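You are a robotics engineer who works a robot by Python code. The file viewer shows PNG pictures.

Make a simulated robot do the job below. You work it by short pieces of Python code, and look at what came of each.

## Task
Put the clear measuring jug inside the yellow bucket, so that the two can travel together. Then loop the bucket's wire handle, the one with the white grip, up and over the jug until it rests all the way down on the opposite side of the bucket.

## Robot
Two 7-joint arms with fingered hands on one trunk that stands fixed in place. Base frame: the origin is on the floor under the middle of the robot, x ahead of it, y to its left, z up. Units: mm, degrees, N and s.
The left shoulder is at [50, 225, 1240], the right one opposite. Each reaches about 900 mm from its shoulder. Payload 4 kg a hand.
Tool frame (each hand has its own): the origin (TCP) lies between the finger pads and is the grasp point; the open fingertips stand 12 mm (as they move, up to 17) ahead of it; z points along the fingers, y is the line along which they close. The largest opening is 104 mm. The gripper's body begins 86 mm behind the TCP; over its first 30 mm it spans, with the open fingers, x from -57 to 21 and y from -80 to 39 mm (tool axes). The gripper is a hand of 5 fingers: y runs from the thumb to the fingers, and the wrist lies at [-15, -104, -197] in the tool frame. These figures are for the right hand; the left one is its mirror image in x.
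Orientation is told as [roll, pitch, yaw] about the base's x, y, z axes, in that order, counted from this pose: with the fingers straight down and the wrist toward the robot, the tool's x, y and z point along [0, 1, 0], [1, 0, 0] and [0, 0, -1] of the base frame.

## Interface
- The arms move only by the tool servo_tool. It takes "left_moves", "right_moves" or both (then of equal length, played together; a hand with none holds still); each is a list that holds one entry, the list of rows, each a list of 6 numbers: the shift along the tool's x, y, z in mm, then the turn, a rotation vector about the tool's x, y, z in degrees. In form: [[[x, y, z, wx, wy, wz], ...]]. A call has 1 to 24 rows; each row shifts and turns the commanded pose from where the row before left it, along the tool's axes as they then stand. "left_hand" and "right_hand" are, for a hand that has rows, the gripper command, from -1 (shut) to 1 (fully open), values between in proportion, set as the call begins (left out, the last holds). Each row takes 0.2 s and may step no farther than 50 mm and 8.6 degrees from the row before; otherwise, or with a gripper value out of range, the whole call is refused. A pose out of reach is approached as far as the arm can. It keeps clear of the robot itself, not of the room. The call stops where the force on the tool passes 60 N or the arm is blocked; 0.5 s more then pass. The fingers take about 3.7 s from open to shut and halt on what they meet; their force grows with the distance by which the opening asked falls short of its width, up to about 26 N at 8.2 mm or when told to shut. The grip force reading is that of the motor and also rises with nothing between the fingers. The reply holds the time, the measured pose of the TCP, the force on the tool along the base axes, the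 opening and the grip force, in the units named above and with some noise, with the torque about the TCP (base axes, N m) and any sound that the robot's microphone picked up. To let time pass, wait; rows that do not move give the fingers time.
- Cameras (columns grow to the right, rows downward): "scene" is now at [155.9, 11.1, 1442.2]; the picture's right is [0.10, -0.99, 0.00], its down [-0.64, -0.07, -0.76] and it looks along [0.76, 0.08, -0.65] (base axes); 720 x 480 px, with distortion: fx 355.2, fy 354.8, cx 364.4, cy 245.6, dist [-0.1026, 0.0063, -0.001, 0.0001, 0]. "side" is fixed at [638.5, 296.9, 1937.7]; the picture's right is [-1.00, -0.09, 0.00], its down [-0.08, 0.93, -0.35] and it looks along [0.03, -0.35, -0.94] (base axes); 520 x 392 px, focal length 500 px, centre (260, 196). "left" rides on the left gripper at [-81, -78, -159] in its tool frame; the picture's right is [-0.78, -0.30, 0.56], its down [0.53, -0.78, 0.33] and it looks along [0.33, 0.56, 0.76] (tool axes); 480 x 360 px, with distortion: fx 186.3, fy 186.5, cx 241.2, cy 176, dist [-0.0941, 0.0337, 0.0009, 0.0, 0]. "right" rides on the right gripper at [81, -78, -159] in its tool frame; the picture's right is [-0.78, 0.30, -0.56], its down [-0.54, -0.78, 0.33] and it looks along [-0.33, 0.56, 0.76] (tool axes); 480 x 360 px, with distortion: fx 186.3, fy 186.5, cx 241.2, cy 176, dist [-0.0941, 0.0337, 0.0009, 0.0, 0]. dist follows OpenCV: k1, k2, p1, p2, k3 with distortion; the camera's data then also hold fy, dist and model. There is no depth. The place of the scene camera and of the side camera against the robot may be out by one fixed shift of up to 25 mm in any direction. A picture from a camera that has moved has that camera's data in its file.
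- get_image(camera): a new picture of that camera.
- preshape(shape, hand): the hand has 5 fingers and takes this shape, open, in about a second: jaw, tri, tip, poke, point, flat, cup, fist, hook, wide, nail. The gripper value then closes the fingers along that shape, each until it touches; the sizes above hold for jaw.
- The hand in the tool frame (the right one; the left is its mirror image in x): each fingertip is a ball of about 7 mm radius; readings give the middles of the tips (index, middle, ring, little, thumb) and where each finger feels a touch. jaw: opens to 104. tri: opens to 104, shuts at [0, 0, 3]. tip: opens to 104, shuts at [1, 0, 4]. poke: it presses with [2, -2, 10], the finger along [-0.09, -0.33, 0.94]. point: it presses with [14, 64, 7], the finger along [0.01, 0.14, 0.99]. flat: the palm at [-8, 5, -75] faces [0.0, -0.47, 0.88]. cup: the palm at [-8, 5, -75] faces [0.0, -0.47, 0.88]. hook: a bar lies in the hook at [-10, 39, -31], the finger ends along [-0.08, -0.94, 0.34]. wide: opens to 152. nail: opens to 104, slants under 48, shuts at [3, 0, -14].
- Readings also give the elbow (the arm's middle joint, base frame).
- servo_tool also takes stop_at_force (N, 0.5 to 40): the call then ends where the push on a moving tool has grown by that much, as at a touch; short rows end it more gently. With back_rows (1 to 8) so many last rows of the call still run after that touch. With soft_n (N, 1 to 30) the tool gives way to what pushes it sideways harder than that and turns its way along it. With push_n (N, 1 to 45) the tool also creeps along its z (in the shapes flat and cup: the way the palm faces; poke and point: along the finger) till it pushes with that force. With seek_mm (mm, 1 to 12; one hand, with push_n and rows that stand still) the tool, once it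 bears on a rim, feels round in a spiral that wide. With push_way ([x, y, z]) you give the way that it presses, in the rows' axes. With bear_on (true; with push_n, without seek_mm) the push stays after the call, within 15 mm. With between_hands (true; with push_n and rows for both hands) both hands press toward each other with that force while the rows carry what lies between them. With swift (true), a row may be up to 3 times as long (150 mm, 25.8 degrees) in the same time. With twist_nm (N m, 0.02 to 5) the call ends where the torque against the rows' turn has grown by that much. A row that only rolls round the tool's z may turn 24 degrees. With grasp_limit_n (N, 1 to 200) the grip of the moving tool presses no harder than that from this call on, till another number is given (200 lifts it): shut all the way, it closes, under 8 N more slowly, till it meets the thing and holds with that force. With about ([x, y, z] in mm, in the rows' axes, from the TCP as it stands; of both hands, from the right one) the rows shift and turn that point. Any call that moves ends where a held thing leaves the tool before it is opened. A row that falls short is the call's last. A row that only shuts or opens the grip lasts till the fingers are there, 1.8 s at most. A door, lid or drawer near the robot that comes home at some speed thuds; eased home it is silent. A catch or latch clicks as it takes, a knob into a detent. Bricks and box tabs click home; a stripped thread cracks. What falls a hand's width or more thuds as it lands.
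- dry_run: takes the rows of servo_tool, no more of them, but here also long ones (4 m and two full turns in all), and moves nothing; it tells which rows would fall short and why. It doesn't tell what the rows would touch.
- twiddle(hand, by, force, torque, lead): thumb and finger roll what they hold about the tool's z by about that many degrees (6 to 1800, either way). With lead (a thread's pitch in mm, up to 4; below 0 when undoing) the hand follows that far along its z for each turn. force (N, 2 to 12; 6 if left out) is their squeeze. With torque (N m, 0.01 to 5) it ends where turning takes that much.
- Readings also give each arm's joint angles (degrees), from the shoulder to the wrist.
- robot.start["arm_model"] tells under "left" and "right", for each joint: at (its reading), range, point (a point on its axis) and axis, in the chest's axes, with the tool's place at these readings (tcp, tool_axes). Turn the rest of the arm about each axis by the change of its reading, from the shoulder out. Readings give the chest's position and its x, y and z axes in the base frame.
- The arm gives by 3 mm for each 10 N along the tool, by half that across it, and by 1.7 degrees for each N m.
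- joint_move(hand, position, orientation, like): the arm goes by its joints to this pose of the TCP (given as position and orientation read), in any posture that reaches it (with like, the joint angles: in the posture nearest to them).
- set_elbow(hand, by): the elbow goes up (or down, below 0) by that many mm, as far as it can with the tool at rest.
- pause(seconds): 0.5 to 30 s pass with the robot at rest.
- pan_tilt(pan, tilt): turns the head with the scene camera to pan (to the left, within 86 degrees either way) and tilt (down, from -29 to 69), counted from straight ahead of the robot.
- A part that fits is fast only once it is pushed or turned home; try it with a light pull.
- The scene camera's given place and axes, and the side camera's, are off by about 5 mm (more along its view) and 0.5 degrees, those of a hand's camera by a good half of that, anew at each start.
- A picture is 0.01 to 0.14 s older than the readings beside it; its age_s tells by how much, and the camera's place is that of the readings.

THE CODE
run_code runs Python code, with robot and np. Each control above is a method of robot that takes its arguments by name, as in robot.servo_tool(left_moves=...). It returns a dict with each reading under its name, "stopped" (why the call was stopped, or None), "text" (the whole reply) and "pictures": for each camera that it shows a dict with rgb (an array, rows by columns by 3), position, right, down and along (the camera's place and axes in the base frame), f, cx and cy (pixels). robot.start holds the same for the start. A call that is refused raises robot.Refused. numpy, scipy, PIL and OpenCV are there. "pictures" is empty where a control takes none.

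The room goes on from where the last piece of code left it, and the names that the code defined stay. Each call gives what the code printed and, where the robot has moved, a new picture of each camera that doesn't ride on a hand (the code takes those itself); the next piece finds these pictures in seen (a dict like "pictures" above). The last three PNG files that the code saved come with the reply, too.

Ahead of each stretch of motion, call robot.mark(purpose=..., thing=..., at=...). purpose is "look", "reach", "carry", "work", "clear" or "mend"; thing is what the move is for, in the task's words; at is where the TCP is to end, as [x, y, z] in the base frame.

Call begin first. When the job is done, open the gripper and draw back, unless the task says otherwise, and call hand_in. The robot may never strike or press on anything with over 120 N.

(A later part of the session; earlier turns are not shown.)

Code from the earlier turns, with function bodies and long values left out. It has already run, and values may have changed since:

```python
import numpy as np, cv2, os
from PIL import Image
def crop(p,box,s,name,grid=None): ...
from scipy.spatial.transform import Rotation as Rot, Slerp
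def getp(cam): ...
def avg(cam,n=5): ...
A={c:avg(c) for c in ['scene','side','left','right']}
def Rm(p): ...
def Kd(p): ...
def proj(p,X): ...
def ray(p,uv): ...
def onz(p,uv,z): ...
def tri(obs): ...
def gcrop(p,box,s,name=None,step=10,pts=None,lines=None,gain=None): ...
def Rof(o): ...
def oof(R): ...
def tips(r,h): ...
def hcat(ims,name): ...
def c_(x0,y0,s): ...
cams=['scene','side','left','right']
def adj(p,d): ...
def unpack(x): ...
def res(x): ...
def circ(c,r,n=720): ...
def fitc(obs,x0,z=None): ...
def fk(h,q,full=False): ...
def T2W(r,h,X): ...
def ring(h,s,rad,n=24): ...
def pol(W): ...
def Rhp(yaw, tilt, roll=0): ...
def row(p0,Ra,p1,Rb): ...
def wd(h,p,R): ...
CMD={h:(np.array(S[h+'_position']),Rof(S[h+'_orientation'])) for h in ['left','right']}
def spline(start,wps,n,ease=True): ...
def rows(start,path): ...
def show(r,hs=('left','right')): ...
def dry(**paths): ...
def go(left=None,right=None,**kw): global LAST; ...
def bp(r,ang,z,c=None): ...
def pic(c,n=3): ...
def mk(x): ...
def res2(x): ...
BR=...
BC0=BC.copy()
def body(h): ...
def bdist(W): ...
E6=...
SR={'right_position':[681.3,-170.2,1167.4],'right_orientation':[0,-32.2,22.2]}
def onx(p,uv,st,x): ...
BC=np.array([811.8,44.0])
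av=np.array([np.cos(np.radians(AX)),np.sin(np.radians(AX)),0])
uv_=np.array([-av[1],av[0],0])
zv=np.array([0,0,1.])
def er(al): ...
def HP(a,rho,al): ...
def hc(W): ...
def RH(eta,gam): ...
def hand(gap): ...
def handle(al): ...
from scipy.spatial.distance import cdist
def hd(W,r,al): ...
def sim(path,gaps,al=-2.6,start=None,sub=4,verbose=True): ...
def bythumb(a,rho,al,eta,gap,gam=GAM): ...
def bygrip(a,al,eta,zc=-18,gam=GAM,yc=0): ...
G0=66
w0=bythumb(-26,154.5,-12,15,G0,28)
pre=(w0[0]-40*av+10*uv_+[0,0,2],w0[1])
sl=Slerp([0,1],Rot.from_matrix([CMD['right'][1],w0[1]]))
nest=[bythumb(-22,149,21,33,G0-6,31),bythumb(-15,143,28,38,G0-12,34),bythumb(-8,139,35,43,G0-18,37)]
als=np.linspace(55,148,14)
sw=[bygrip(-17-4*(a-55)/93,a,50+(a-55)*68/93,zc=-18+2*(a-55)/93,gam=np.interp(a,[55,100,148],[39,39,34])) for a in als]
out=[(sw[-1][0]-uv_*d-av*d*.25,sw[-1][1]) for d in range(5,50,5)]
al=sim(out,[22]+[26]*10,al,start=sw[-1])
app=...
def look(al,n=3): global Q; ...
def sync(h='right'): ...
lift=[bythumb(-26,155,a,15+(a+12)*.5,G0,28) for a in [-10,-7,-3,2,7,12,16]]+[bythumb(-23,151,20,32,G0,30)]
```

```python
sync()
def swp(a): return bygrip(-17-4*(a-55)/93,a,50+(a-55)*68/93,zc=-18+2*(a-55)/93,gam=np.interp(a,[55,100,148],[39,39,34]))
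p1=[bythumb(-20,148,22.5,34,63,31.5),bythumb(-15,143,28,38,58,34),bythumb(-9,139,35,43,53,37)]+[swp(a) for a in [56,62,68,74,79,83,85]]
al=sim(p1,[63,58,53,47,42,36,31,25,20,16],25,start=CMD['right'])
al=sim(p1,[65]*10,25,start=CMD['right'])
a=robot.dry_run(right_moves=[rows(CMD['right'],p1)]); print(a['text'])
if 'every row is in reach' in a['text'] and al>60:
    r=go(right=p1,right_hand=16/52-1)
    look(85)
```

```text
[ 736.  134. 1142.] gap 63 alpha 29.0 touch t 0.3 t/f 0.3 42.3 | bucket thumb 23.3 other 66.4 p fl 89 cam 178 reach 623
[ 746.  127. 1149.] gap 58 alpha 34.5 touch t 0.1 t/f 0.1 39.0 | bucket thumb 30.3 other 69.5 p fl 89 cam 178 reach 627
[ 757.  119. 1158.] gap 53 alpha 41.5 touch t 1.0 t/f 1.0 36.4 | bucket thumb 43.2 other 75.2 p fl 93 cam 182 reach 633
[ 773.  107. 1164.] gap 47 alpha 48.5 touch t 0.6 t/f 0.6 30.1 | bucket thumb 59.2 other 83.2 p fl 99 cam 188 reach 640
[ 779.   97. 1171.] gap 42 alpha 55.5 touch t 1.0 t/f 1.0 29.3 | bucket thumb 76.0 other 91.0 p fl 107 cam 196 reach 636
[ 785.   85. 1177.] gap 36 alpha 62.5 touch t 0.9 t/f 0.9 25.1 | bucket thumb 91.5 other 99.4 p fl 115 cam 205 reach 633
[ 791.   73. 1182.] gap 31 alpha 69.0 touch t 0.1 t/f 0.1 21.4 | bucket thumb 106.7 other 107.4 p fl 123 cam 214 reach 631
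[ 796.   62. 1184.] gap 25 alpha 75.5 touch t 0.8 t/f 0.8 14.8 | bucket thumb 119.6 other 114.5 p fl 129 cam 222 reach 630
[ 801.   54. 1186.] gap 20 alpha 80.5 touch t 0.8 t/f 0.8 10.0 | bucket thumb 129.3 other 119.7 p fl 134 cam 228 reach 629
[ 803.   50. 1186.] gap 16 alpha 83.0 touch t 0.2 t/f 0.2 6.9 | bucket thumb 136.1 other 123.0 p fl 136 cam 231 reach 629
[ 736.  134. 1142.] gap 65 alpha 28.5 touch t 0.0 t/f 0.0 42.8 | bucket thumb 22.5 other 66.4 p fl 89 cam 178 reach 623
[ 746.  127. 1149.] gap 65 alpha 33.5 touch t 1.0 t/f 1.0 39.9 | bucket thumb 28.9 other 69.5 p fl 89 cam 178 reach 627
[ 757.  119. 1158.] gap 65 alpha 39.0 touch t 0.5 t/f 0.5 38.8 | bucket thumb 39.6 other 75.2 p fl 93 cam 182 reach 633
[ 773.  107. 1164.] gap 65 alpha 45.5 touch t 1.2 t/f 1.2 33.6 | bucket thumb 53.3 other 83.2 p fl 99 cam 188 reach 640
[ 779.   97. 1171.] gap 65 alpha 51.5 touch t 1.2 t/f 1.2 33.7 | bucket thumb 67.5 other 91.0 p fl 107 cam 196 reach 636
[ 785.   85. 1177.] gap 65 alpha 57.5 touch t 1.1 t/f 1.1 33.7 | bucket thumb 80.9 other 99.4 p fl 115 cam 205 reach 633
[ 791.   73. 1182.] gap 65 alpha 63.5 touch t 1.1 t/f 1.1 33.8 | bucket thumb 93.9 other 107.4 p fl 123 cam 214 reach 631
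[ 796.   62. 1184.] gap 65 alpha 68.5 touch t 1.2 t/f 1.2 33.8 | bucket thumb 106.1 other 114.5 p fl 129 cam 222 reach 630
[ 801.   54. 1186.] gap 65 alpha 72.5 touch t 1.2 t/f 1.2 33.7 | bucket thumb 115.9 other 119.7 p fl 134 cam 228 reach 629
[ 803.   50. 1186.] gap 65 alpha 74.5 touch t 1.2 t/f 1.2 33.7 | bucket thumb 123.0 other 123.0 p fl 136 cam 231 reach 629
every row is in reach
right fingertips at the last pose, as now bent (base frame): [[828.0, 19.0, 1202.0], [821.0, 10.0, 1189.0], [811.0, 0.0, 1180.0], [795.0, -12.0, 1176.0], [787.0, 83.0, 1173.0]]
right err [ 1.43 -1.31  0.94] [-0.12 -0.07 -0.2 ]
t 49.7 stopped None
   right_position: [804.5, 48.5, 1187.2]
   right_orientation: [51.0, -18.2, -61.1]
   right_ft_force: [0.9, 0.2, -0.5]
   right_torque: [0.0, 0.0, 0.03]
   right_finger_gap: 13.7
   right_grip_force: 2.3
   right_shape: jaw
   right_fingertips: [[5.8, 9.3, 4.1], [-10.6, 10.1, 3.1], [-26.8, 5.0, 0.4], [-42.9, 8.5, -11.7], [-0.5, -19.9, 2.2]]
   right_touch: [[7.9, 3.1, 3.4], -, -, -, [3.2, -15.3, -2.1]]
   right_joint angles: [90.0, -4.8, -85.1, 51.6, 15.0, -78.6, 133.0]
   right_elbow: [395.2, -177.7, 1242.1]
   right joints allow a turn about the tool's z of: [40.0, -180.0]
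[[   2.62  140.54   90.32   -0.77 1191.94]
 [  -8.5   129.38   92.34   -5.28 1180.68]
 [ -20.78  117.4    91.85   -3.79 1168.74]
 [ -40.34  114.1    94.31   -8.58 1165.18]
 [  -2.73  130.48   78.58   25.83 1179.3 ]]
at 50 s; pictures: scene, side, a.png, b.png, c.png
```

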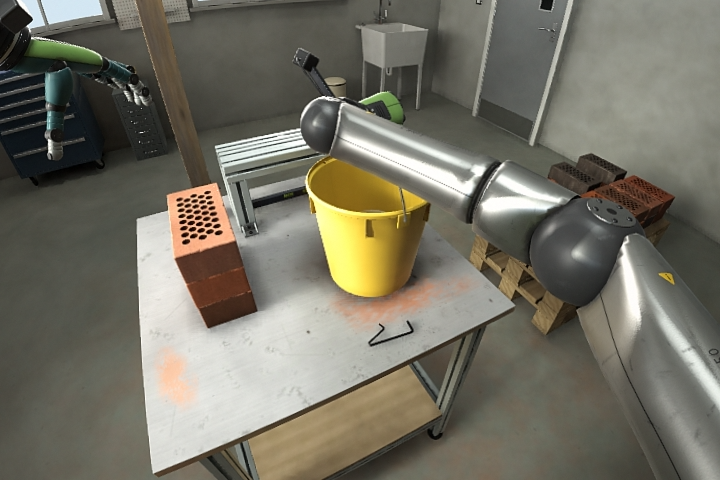

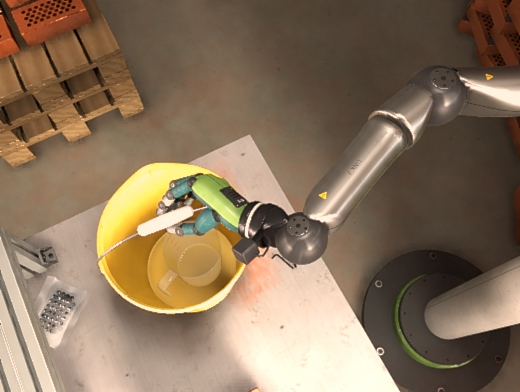

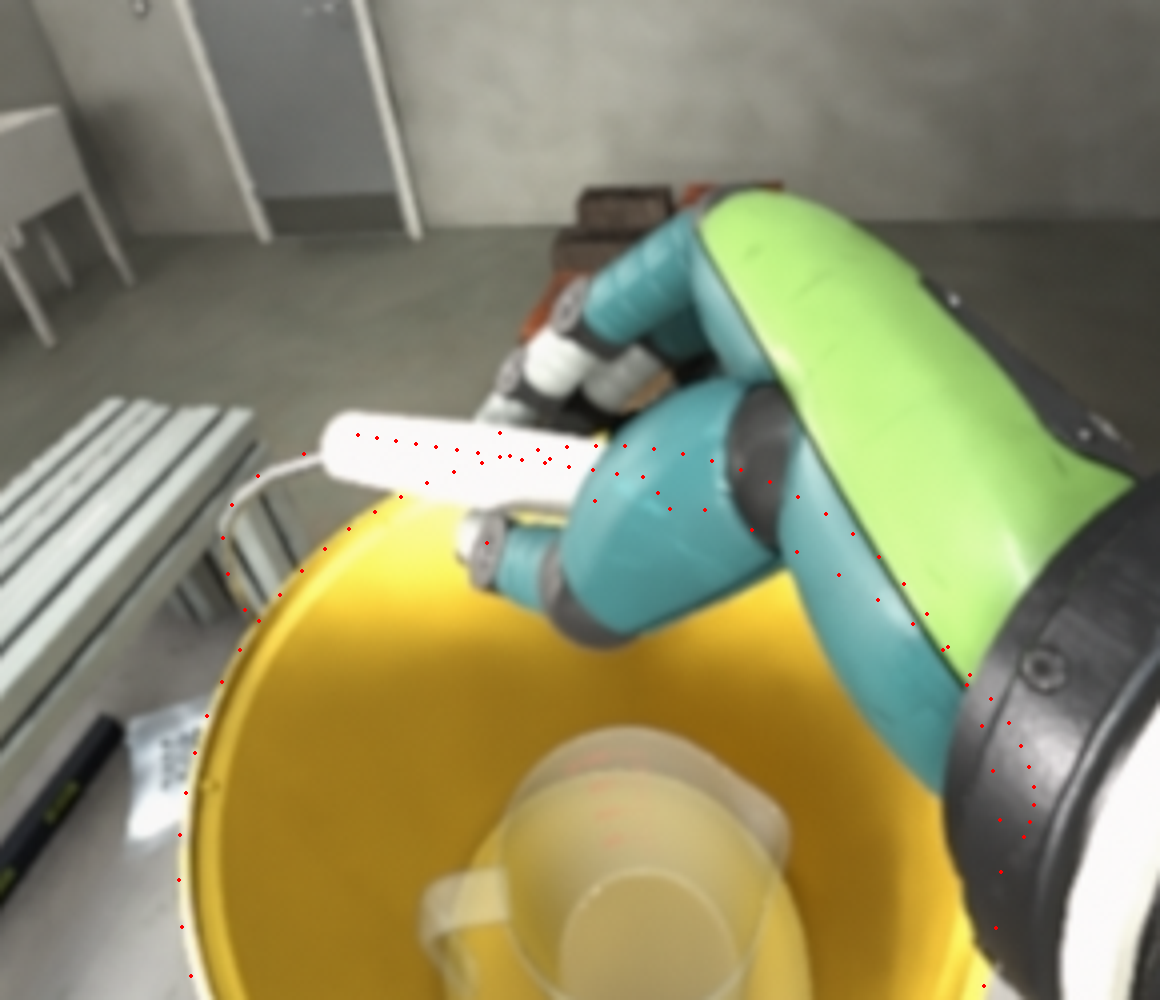

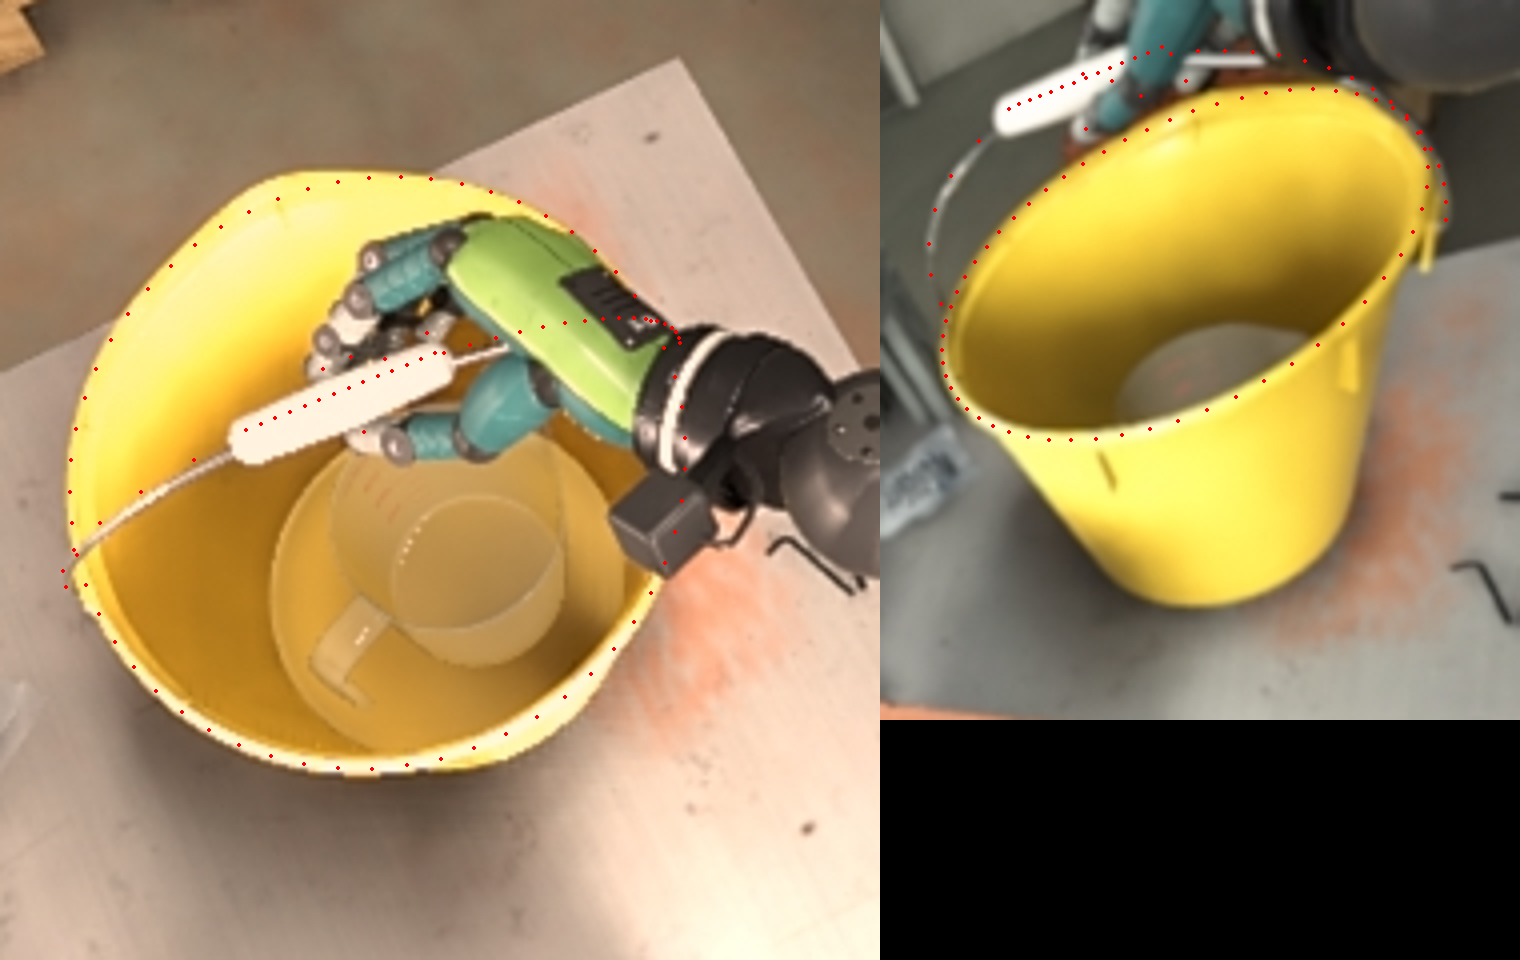

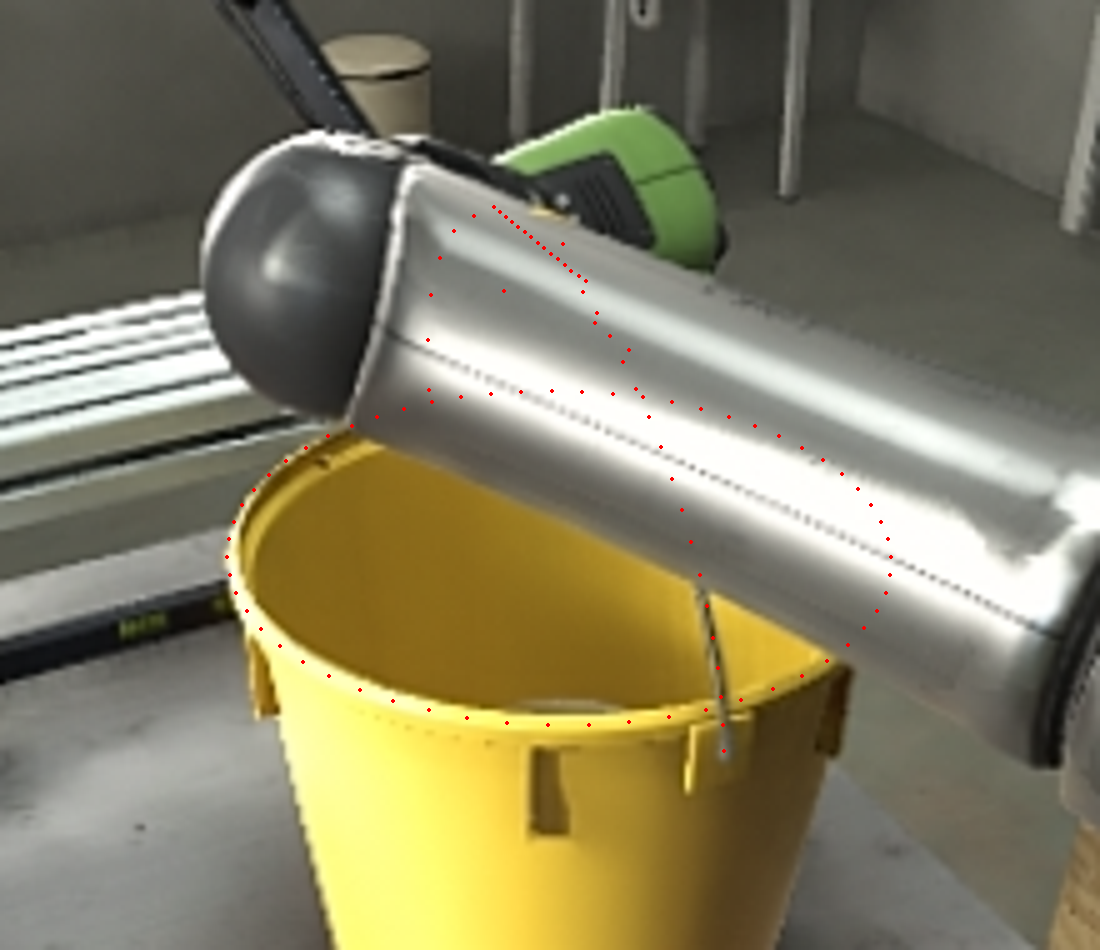

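```python
sync()
def plan2(ae,ee,ge):
    t=np.arange(1,15)/14; t=.35*t+.65*(1-np.cos(np.pi*t))/2
    return [bygrip(-18.3-1*s,85+(ae-85)*s,72+(ee-72)*s,zc=-17.4,gam=39+(ge-39)*s) for s in t]
for ae,ee,ge in [(148,118,36),(148,126,36),(149,134,36)]:
    p2=plan2(ae,ee,ge); print(ae,ee,ge)
    al=sim(p2[:-1],[22]*14,83,start=CMD['right'],verbose=False)
    al=sim(p2[-1:],[22],al,start=p2[-2])
    out=[(p2[-1][0]-uv_*d-av*d*.25,p2[-1][1]) for d in range(8,50,8)]
    al=sim(out,[24]+[26]*10,al,start=p2[-1])
```

```text
148 118 36
[ 865.  -62. 1120.] gap 22 alpha 149.5 touch i 0.5 t/f 8.0 0.5 | bucket thumb 57.5 other 7.5 l fl 110 cam 214 reach 658
[ 867.  -70. 1120.] gap 24 alpha 153.0 touch i 0.3 t/f 7.2 0.3 | bucket thumb 54.4 other 6.0 l fl 111 cam 215 reach 659
[ 869.  -78. 1120.] gap 26 alpha 157.0 touch m 0.0 t/f 10.6 0.0 | bucket thumb 51.9 other 6.0 l fl 112 cam 215 reach 659
[ 871.  -86. 1120.] gap 26 alpha 161.0 touch r 0.0 t/f 15.9 0.0 | bucket thumb 49.4 other 8.5 l fl 114 cam 216 reach 660
[ 874.  -94. 1120.] gap 26 alpha 182.5 touch l 27.0 t/f 67.6 27.0 | bucket thumb 47.9 other 13.5 l fl 116 cam 218 reach 661
[ 876. -102. 1120.] gap 26 alpha 182.5 touch l 30.3 t/f 66.6 30.3 | bucket thumb 47.4 other 19.9 l fl 118 cam 219 reach 663
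[ 878. -110. 1120.] gap 26 alpha 182.5 touch l 34.8 t/f 66.4 34.8 | bucket thumb 47.5 other 26.9 l fl 121 cam 221 reach 664
148 126 36
[ 864.  -61. 1120.] gap 22 alpha 149.5 touch i 0.5 t/f 8.4 0.5 | bucket thumb 60.2 other 6.1 l fl 115 cam 216 reach 664
[ 867.  -69. 1120.] gap 24 alpha 152.0 touch i 0.9 t/f 6.6 0.9 | bucket thumb 57.2 other 5.7 l fl 116 cam 217 reach 665
[ 869.  -77. 1120.] gap 26 alpha 155.5 touch m 0.9 t/f 9.4 0.9 | bucket thumb 55.0 other 5.9 l fl 118 cam 218 reach 666
[ 871.  -85. 1120.] gap 26 alpha 159.0 touch m 0.4 t/f 13.9 0.4 | bucket thumb 52.6 other 6.4 l fl 120 cam 220 reach 667
[ 873.  -93. 1120.] gap 26 alpha 162.0 touch r 0.6 t/f 19.1 0.6 | bucket thumb 51.2 other 9.9 l fl 123 cam 222 reach 669
[ 875. -101. 1120.] gap 26 alpha 182.5 touch l 28.1 t/f 70.0 28.1 | bucket thumb 50.8 other 15.4 l fl 125 cam 224 reach 670
[ 877. -109. 1120.] gap 26 alpha 182.5 touch l 31.8 t/f 69.8 31.8 | bucket thumb 50.9 other 22.0 l fl 128 cam 226 reach 671
149 134 36
[ 865.  -62. 1119.] gap 22 alpha 150.5 touch i 0.5 t/f 8.7 0.5 | bucket thumb 60.1 other 4.4 l fl 117 cam 214 reach 672
[ 867.  -69. 1119.] gap 24 alpha 152.5 touch i 0.9 t/f 6.6 0.9 | bucket thumb 57.4 other 3.1 l fl 119 cam 216 reach 673
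[ 869.  -77. 1119.] gap 26 alpha 156.0 touch m 0.1 t/f 10.3 0.1 | bucket thumb 55.4 other 3.7 l fl 121 cam 218 reach 674
[ 871.  -85. 1119.] gap 26 alpha 158.0 touch m 0.7 t/f 11.7 0.7 | bucket thumb 53.3 other 4.5 l fl 124 cam 220 reach 676
[ 873.  -93. 1119.] gap 26 alpha 160.5 touch r 1.0 t/f 16.1 1.0 | bucket thumb 52.2 other 6.6 l fl 127 cam 223 reach 677
[ 875. -101. 1119.] gap 26 alpha 182.5 touch l 25.8 t/f 71.0 25.8 | bucket thumb 52.0 other 11.3 l fl 130 cam 225 reach 679
[ 877. -109. 1119.] gap 26 alpha 182.5 touch l 28.8 t/f 71.0 28.8 | bucket thumb 52.1 other 17.6 l fl 133 cam 229 reach 680
at 50 s; pictures: none, as the robot has not moved
```

```python
p2=plan2(147,122,36)
a=robot.dry_run(right_moves=[rows(CMD['right'],p2)]); print(a['text'])
if 'every row is in reach' in a['text']:
    robot.mark(purpose="work",thing="bucket's wire handle, the white grip",at=[round(float(v)) for v in p2[-1][0]])
    r=go(right=p2,right_hand=23/52-1)
    look(149)
```

```text
every row is in reach
right fingertips at the last pose, as now bent (base frame): [[874.0, -65.0, 1120.0], [861.0, -65.0, 1108.0], [847.0, -62.0, 1100.0], [829.0, -71.0, 1095.0], [856.0, -45.0, 1132.0]]
right err [-0.47 -0.35  1.77] [0.27 0.54 0.21]
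t 52.9 stopped None
   right_position: [863.6, -61.0, 1123.9]
   right_orientation: [53.6, 32.5, -60.9]
   right_ft_force: [0.9, -0.1, 0.9]
   right_torque: [-0.01, 0.0, 0.0]
   right_finger_gap: 24.3
   right_grip_force: 0.0
   right_shape: jaw
   right_fingertips: [[5.8, 19.5, 3.3], [-10.9, 19.0, 3.2], [-26.5, 19.2, 0.4], [-42.3, 20.7, -11.9], [0.4, -18.1, 3.6]]
   right_touch: [[6.8, 12.9, 2.9], -, -, -, -]
   right_joint angles: [84.5, 5.2, -62.0, 34.5, 49.5, -58.9, 121.3]
   right_elbow: [398.7, -240.5, 1213.2]
   right joints allow a turn about the tool's z of: [10.0, -120.0]
[[   0.29  149.39  154.5  -134.84 1115.71]
 [  -9.7   137.94  157.27 -127.23 1104.69]
 [ -21.21  129.26  160.1  -121.54 1095.39]
 [ -40.48  125.96  162.15 -119.9  1090.02]
 [  -2.67  129.04  141.29 -100.7  1132.09]]
at 53 s; pictures: scene, side, a.png, b.png, c.png
```

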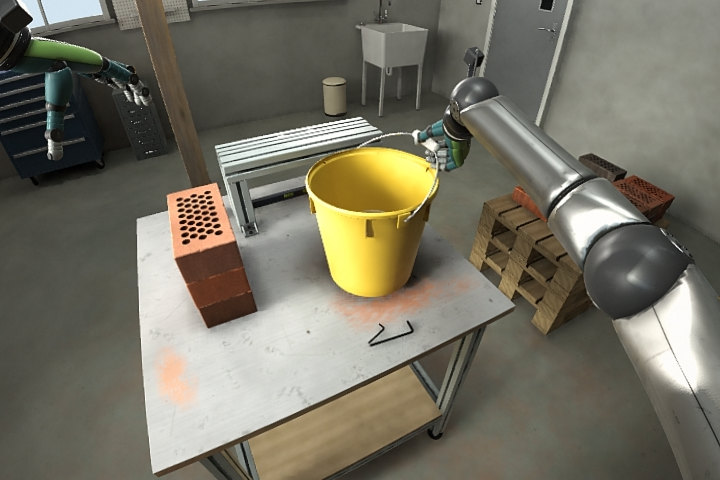

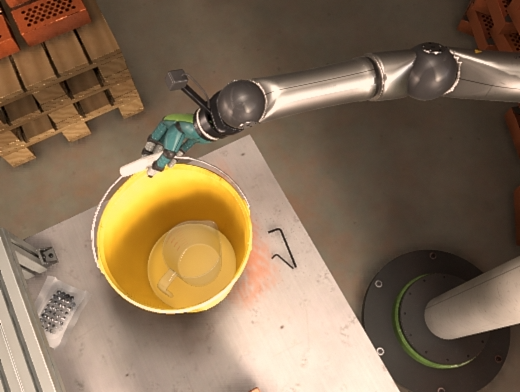

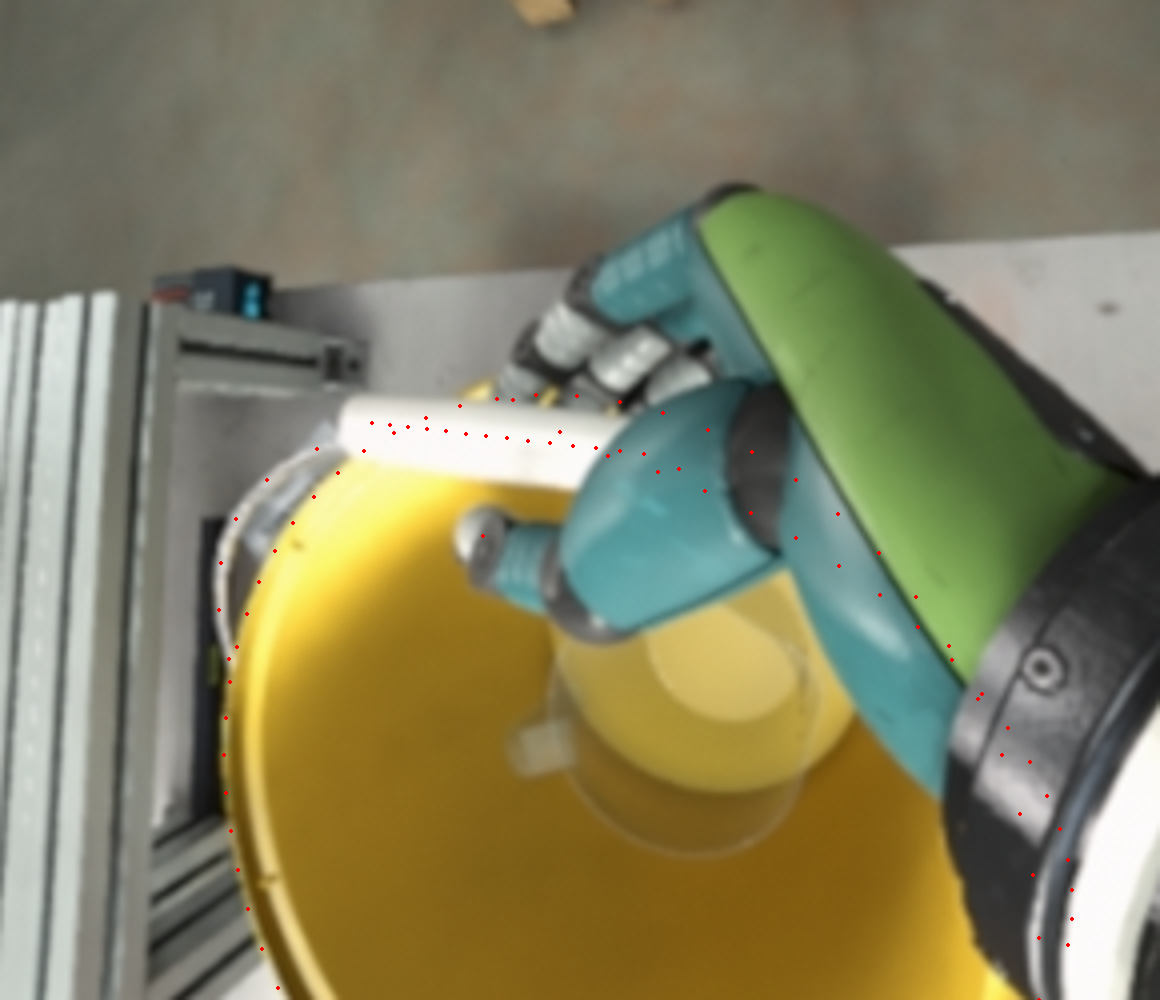

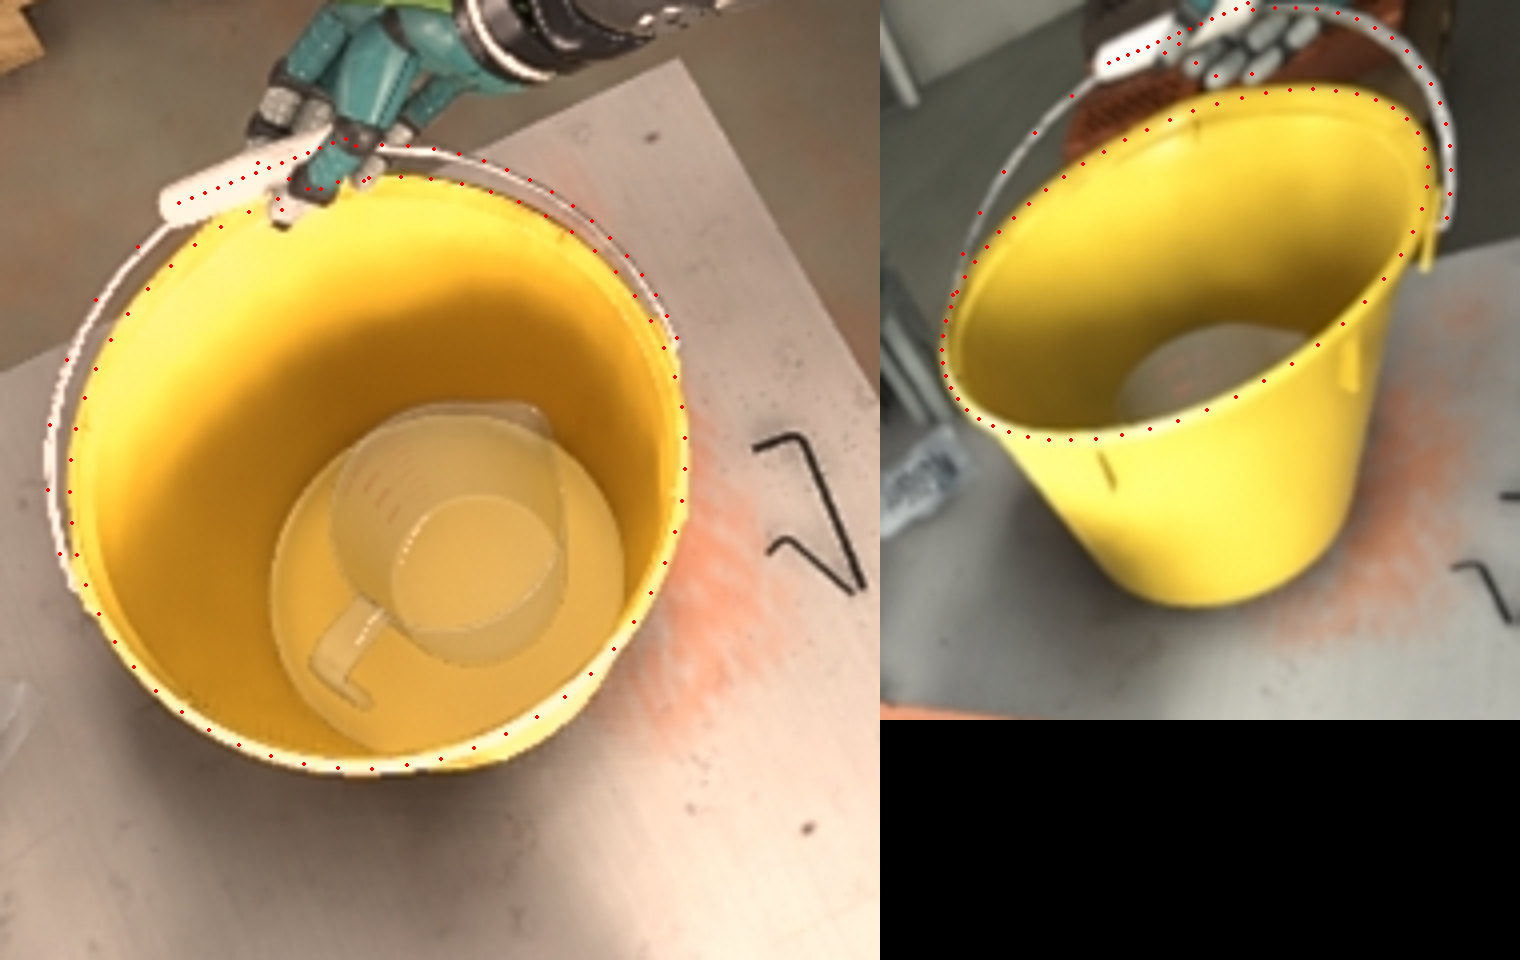

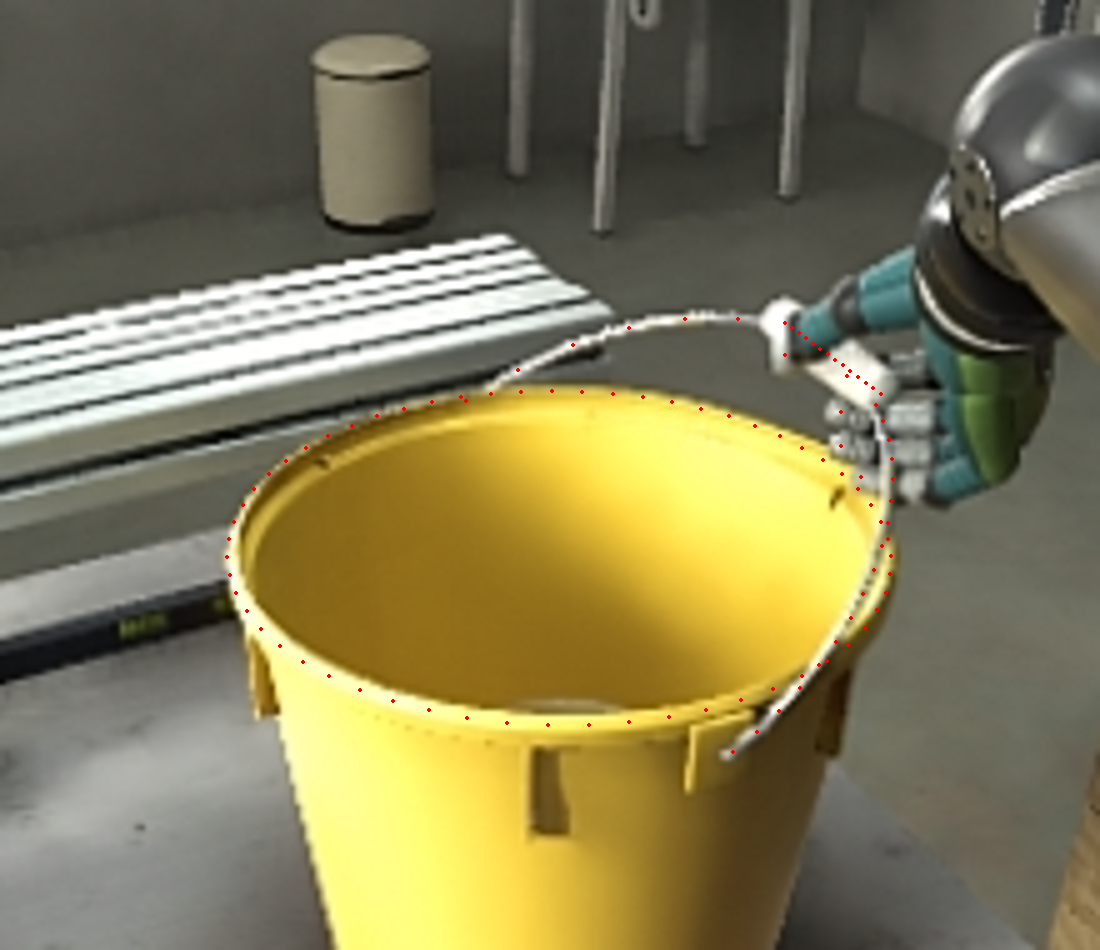

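```python
sync(); p0,Ra=CMD['right']
ds=[3,7,12,17,22,26,30,34,38,43,49,55]
out=[(p0-uv_*d-av*d*.25-zv*np.interp(d,[0,20,40,55],[0,2,6,6]),Ra) for d in ds]
al=sim(out,[27]+[29]*20,149,start=CMD['right'])
a=robot.dry_run(right_moves=[rows(CMD['right'],out)]); print(a['text'])
if 'every row is in reach' in a['text']:
    robot.mark(purpose="work",thing="bucket's wire handle, the white grip",at=[round(float(v)) for v in out[-1][0]])
    r=go(right=out,right_hand=29/52-1)
    look(182.6)
    gcrop(Q['scene'],(290,130,470,250),8,'c.png',step=0)
```

```text
[ 864.  -64. 1124.] gap 27 alpha 150.0 touch i 0.4 t/f 10.6 0.4 | bucket thumb 63.4 other 9.7 l fl 118 cam 220 reach 662
[ 865.  -68. 1123.] gap 29 alpha 152.0 touch i 0.7 t/f 11.9 0.7 | bucket thumb 62.0 other 8.3 l fl 118 cam 220 reach 662
[ 867.  -73. 1123.] gap 29 alpha 154.5 touch m 0.4 t/f 13.1 0.4 | bucket thumb 59.3 other 7.7 l fl 118 cam 220 reach 663
[ 868.  -78. 1122.] gap 29 alpha 156.0 touch m 0.8 t/f 12.8 0.8 | bucket thumb 56.9 other 7.7 l fl 119 cam 220 reach 663
[ 869.  -83. 1122.] gap 29 alpha 159.0 touch m 0.0 t/f 16.7 0.0 | bucket thumb 54.6 other 8.5 l fl 119 cam 220 reach 664
[ 871.  -87. 1121.] gap 29 alpha 160.5 touch r 0.4 t/f 17.9 0.4 | bucket thumb 52.7 other 10.2 l fl 119 cam 220 reach 665
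[ 872.  -91. 1120.] gap 29 alpha 162.5 touch r 0.5 t/f 20.8 0.5 | bucket thumb 51.1 other 12.1 l fl 120 cam 220 reach 665
[ 873.  -95. 1119.] gap 29 alpha 182.5 touch l 25.5 t/f 69.4 25.5 | bucket thumb 49.7 other 14.5 l fl 120 cam 220 reach 666
[ 874.  -99. 1118.] gap 29 alpha 182.5 touch l 26.2 t/f 68.0 26.2 | bucket thumb 48.5 other 17.3 l fl 121 cam 220 reach 666
[ 875. -104. 1118.] gap 29 alpha 182.5 touch l 28.2 t/f 67.1 28.2 | bucket thumb 48.0 other 20.7 l fl 122 cam 221 reach 667
[ 877. -110. 1118.] gap 29 alpha 182.5 touch l 31.6 t/f 66.9 31.6 | bucket thumb 48.0 other 25.1 r fl 124 cam 223 reach 668
[ 878. -116. 1118.] gap 29 alpha 182.5 touch l 35.5 t/f 67.2 35.5 | bucket thumb 48.6 other 30.4 r fl 126 cam 224 reach 669
every row is in reach
right fingertips at the last pose, as now bent (base frame): [[892.0, -128.0, 1109.0], [880.0, -126.0, 1097.0], [866.0, -128.0, 1088.0], [850.0, -136.0, 1083.0], [872.0, -100.0, 1125.0]]
right err [-0.73 -0.06 -3.3 ] [-0.22 -0.22  0.05]
t 55.7 stopped None
   right_position: [877.6, -115.8, 1114.6]
   right_orientation: [53.7, 32.2, -60.8]
   right_ft_force: [0.6, -0.8, 0.2]
   right_torque: [-0.03, -0.02, -0.02]
   right_finger_gap: 30.3
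   right_grip_force: 0.1
   right_shape: jaw
   right_fingertips: [[5.7, 21.9, 3.9], [-11.2, 22.1, 3.4], [-26.7, 21.7, 0.1], [-41.7, 24.2, -11.8], [0.5, -21.9, 3.5]]
   right_joint angles: [84.4, 7.4, -59.1, 29.3, 51.8, -56.2, 112.9]
   right_elbow: [399.6, -251.7, 1216.7]
   right joints allow a turn about the tool's z of: [10.0, -100.0]
[[ -13.67  198.7   164.39 -191.37 1104.86]
 [ -24.09  189.19  167.15 -184.45 1093.48]
 [ -35.94  181.61  169.41 -178.52 1084.78]
 [ -54.41  180.14  171.13 -177.98 1079.18]
 [ -17.14  169.    154.24 -152.2  1124.86]]
at 56 s; pictures: scene, side, a.png, b.png, c.png
```

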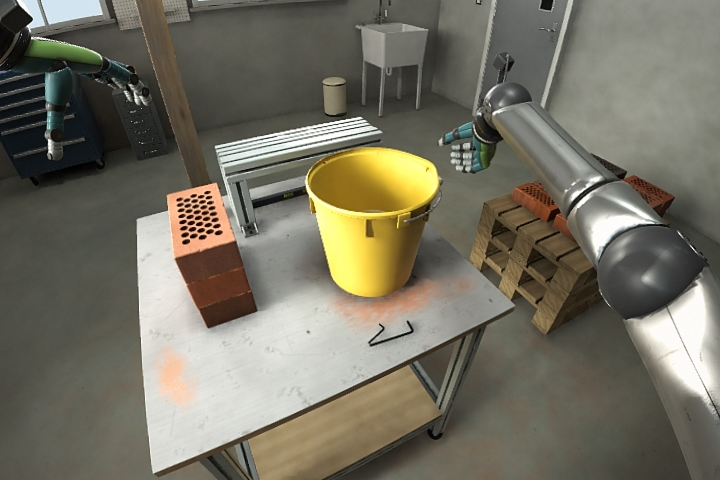

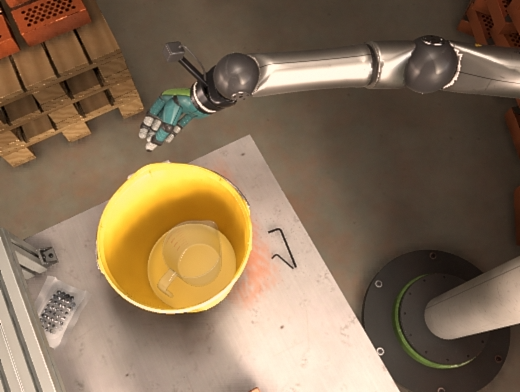

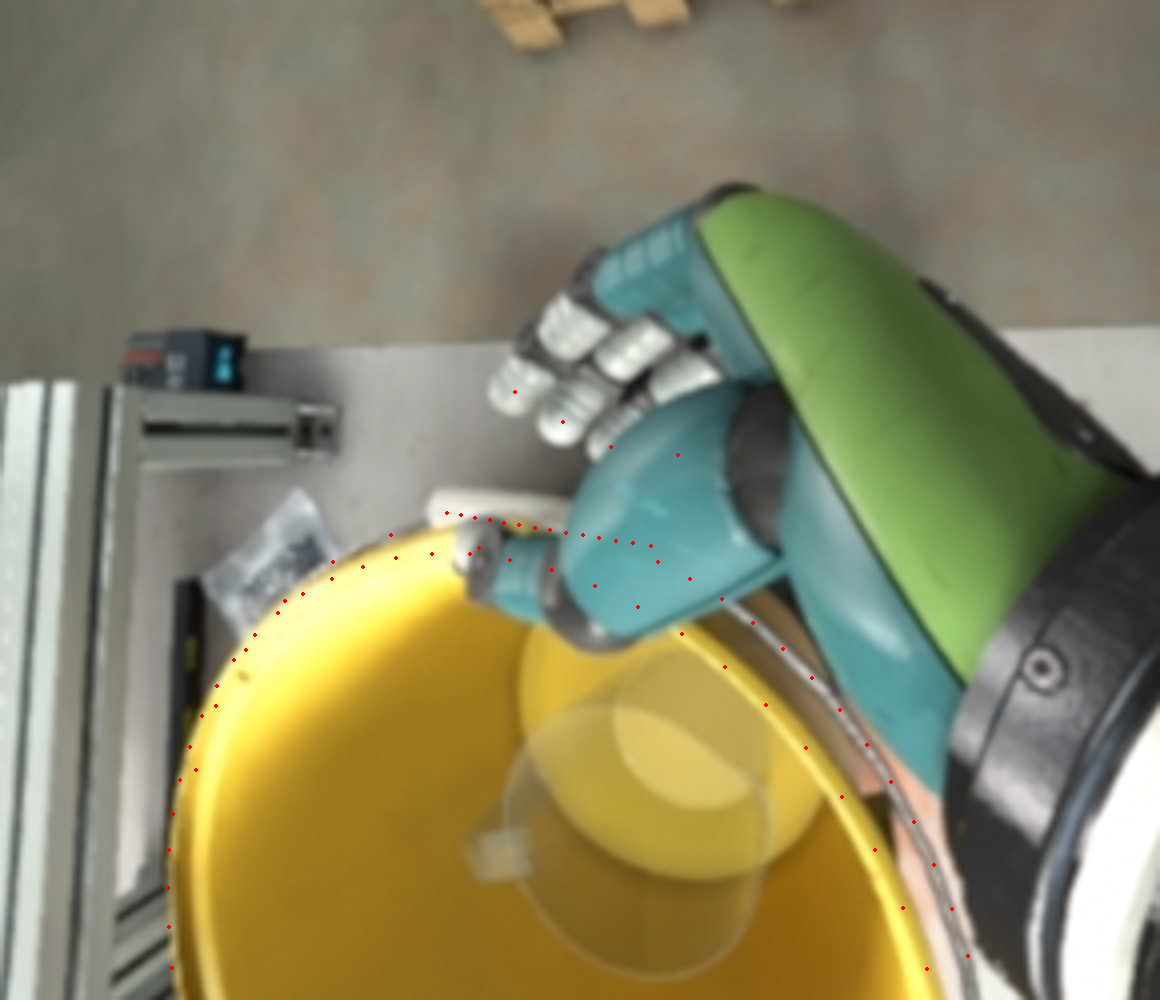

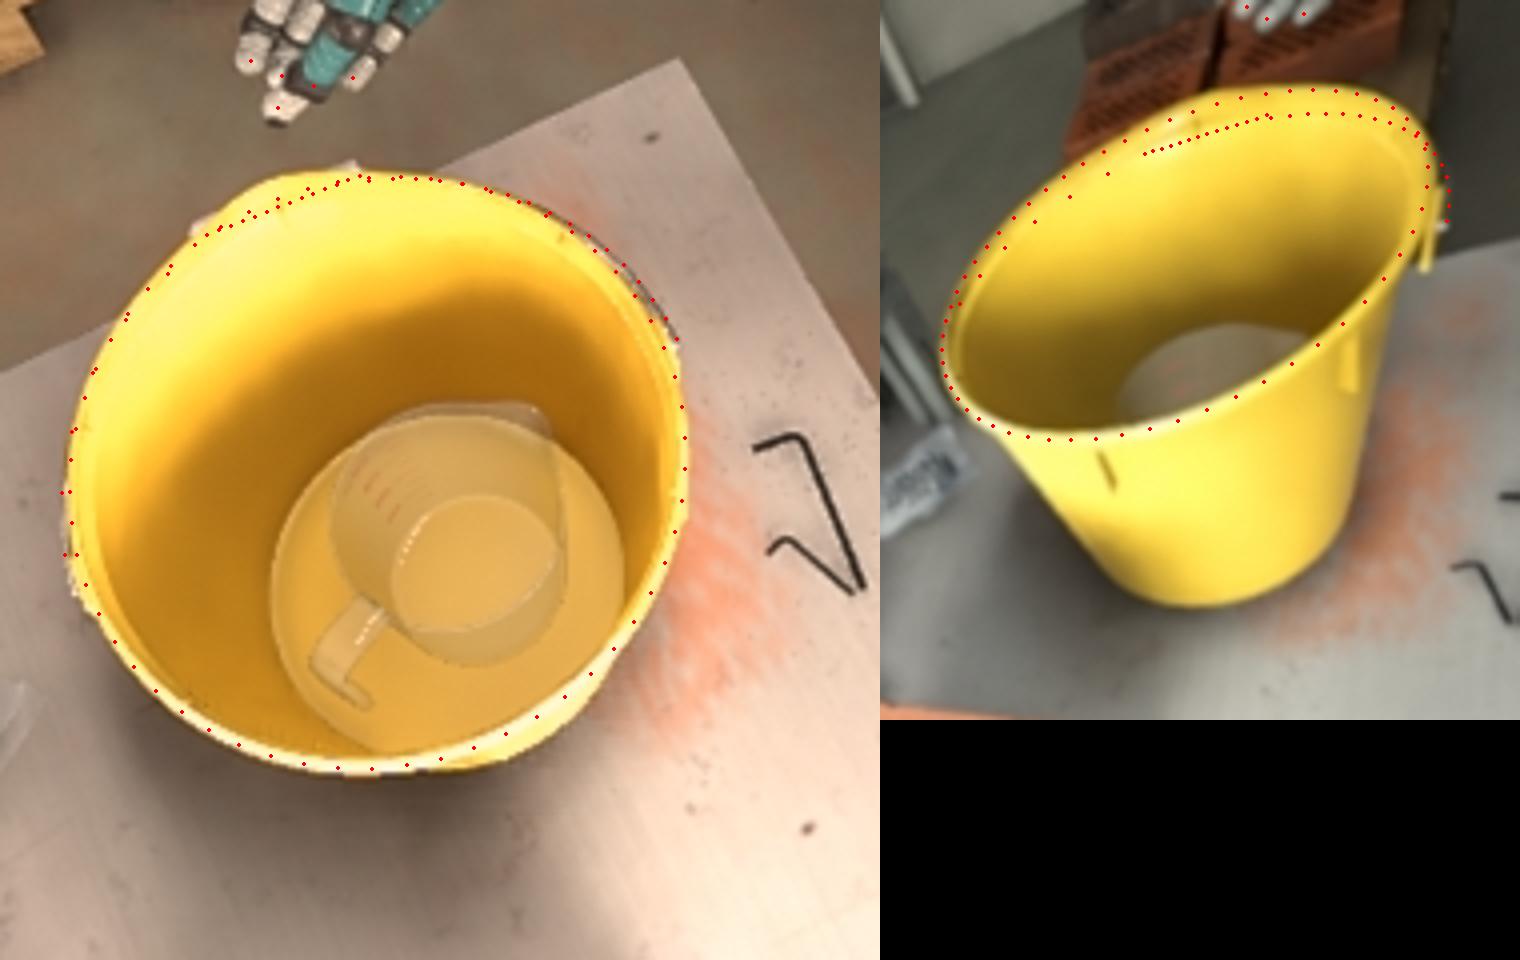

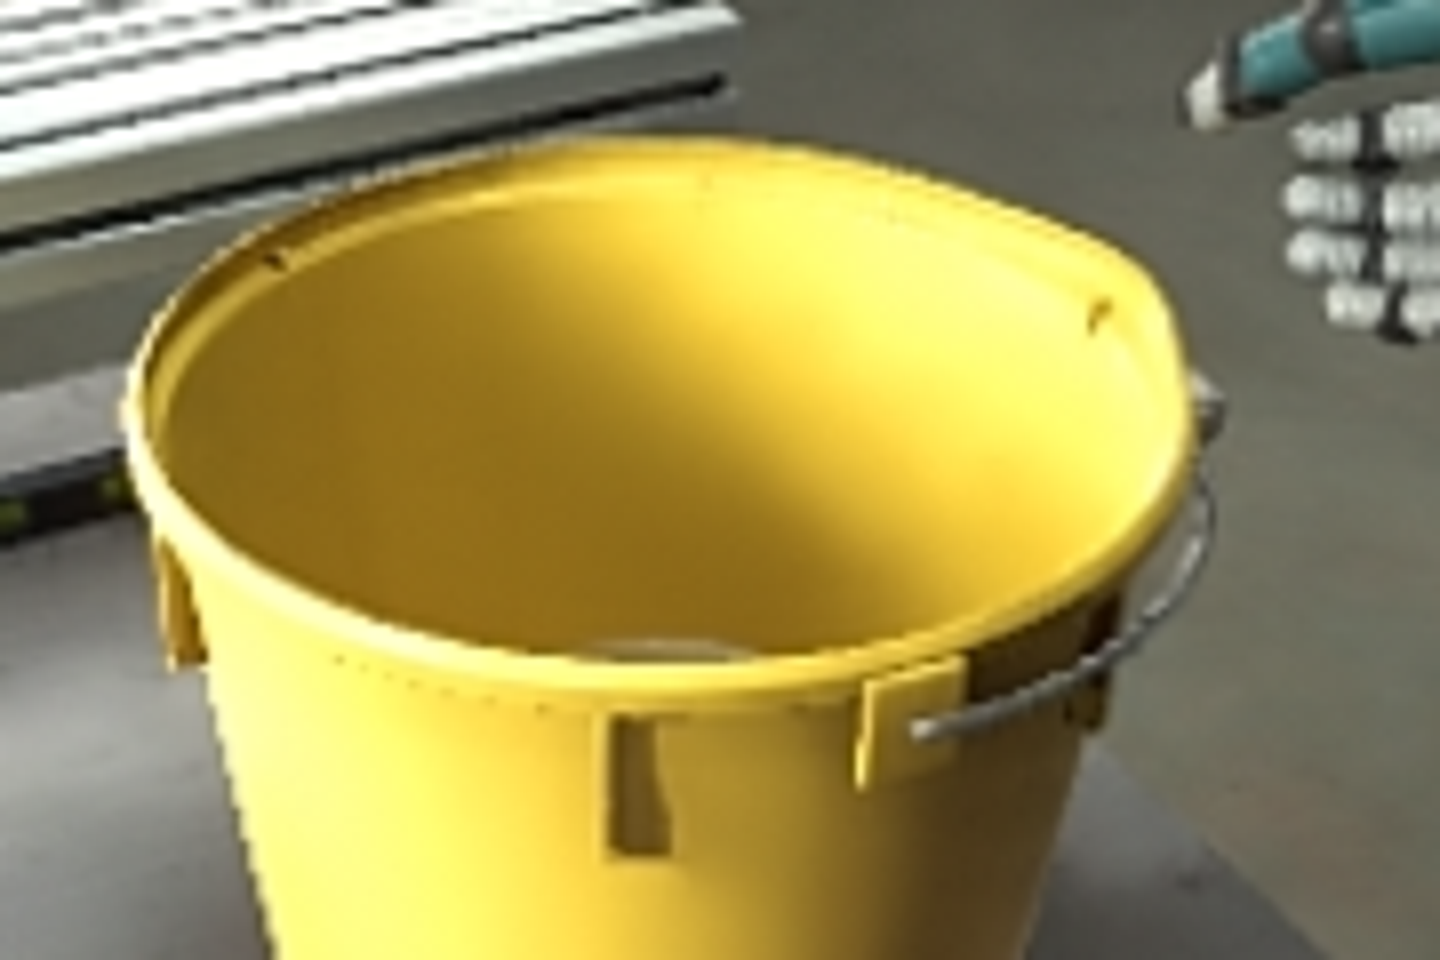

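```python
sync(); p0,Ra=CMD['right']
end=np.array([720,-250,1200.]); Re=Slerp([0,1],Rot.from_matrix([Ra,Rhp(5,15)]))(.6).as_matrix()
back=spline(CMD['right'],[(p0+[-25,-40,20],Slerp([0,1],Rot.from_matrix([Ra,Re]))(.15).as_matrix()),(end,Re)],11)
a=robot.dry_run(right_moves=[rows(CMD['right'],back)]); print(a['text'])
if 'every row is in reach' in a['text']:
    robot.mark(purpose="clear",thing="bucket's wire handle",at=[720,-250,1200])
    r=go(right=back,right_hand=1)
Z={c:pic(c) for c in cams}
obs=np.array([(290+x/8,130+y/8) for x,y in [(1000,711),(1080,676),(1150,620),(1197,562),(1213,515)]])
def werr(al):
    w=np.array([HP(147.5*np.sin(t),147.5*np.cos(t),al) for t in np.radians(np.linspace(-90,-17,300))]); return cdist(obs,proj(Z['scene'],w)).min(1).mean()
als=np.arange(170,195,.5); print('handle angle',als[np.argmin([werr(a) for a in als])])
pts=np.r_[handle(182.6)[0][::3],circ([*BC,BR[2]],BR[3],60)]
gcrop(Z['right'],(0,0,480,360),3,'a.png',pts=pts,step=0)
hcat([Image.fromarray(A['scene']['rgb']),Image.fromarray(Z['scene']['rgb'])],'b.png')
g=lambda p,b:cv2.cvtColor(p['rgb'][b[1]:b[3],b[0]:b[2]],cv2.COLOR_RGB2GRAY).astype(np.float32)
print('bucket shift since the jug went in (px)',cv2.findTransformECC(g(E6['side'],(140,210,238,290)),g(Z['side'],(140,210,238,290)),np.eye(2,3,dtype=np.float32),cv2.MOTION_TRANSLATION)[1][:,2], 'total mm',np.linalg.norm(BC-BC0))
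```

```text
every row is in reach
right fingertips at the last pose, as now bent (base frame): [[743.0, -253.0, 1202.0], [737.0, -267.0, 1195.0], [730.0, -281.0, 1191.0], [723.0, -299.0, 1194.0], [701.0, -239.0, 1197.0]]
right err [-1.6 -2.   0.7] [-0.06 -0.09 -0.23]
t 58.2 stopped None
   right_position: [718.4, -252.0, 1200.7]
   right_orientation: [27.8, -4.1, -26.6]
   right_ft_force: [0.4, 0.4, 0.7]
   right_torque: [-0.01, 0.02, 0.02]
   right_finger_gap: 95.7
   right_grip_force: 0.0
   right_shape: jaw
   right_fingertips: [[6.1, 57.7, 3.1], [-10.6, 58.9, 3.0], [-26.8, 59.5, -0.2], [-41.7, 53.6, -17.0], [0.0, -59.6, 2.0]]
   right_joint angles: [87.5, 45.1, -65.7, 83.2, 59.2, -70.8, 71.2]
   right_elbow: [310.8, -461.2, 1238.5]
   right joints allow a turn about the tool's z of: [90.0, -110.0]
handle angle 182.0
bucket shift since the jug went in (px) [-0.1  -0.09] total mm 46.689075728875196
at 59 s; pictures: scene, side, a.png, b.png
```

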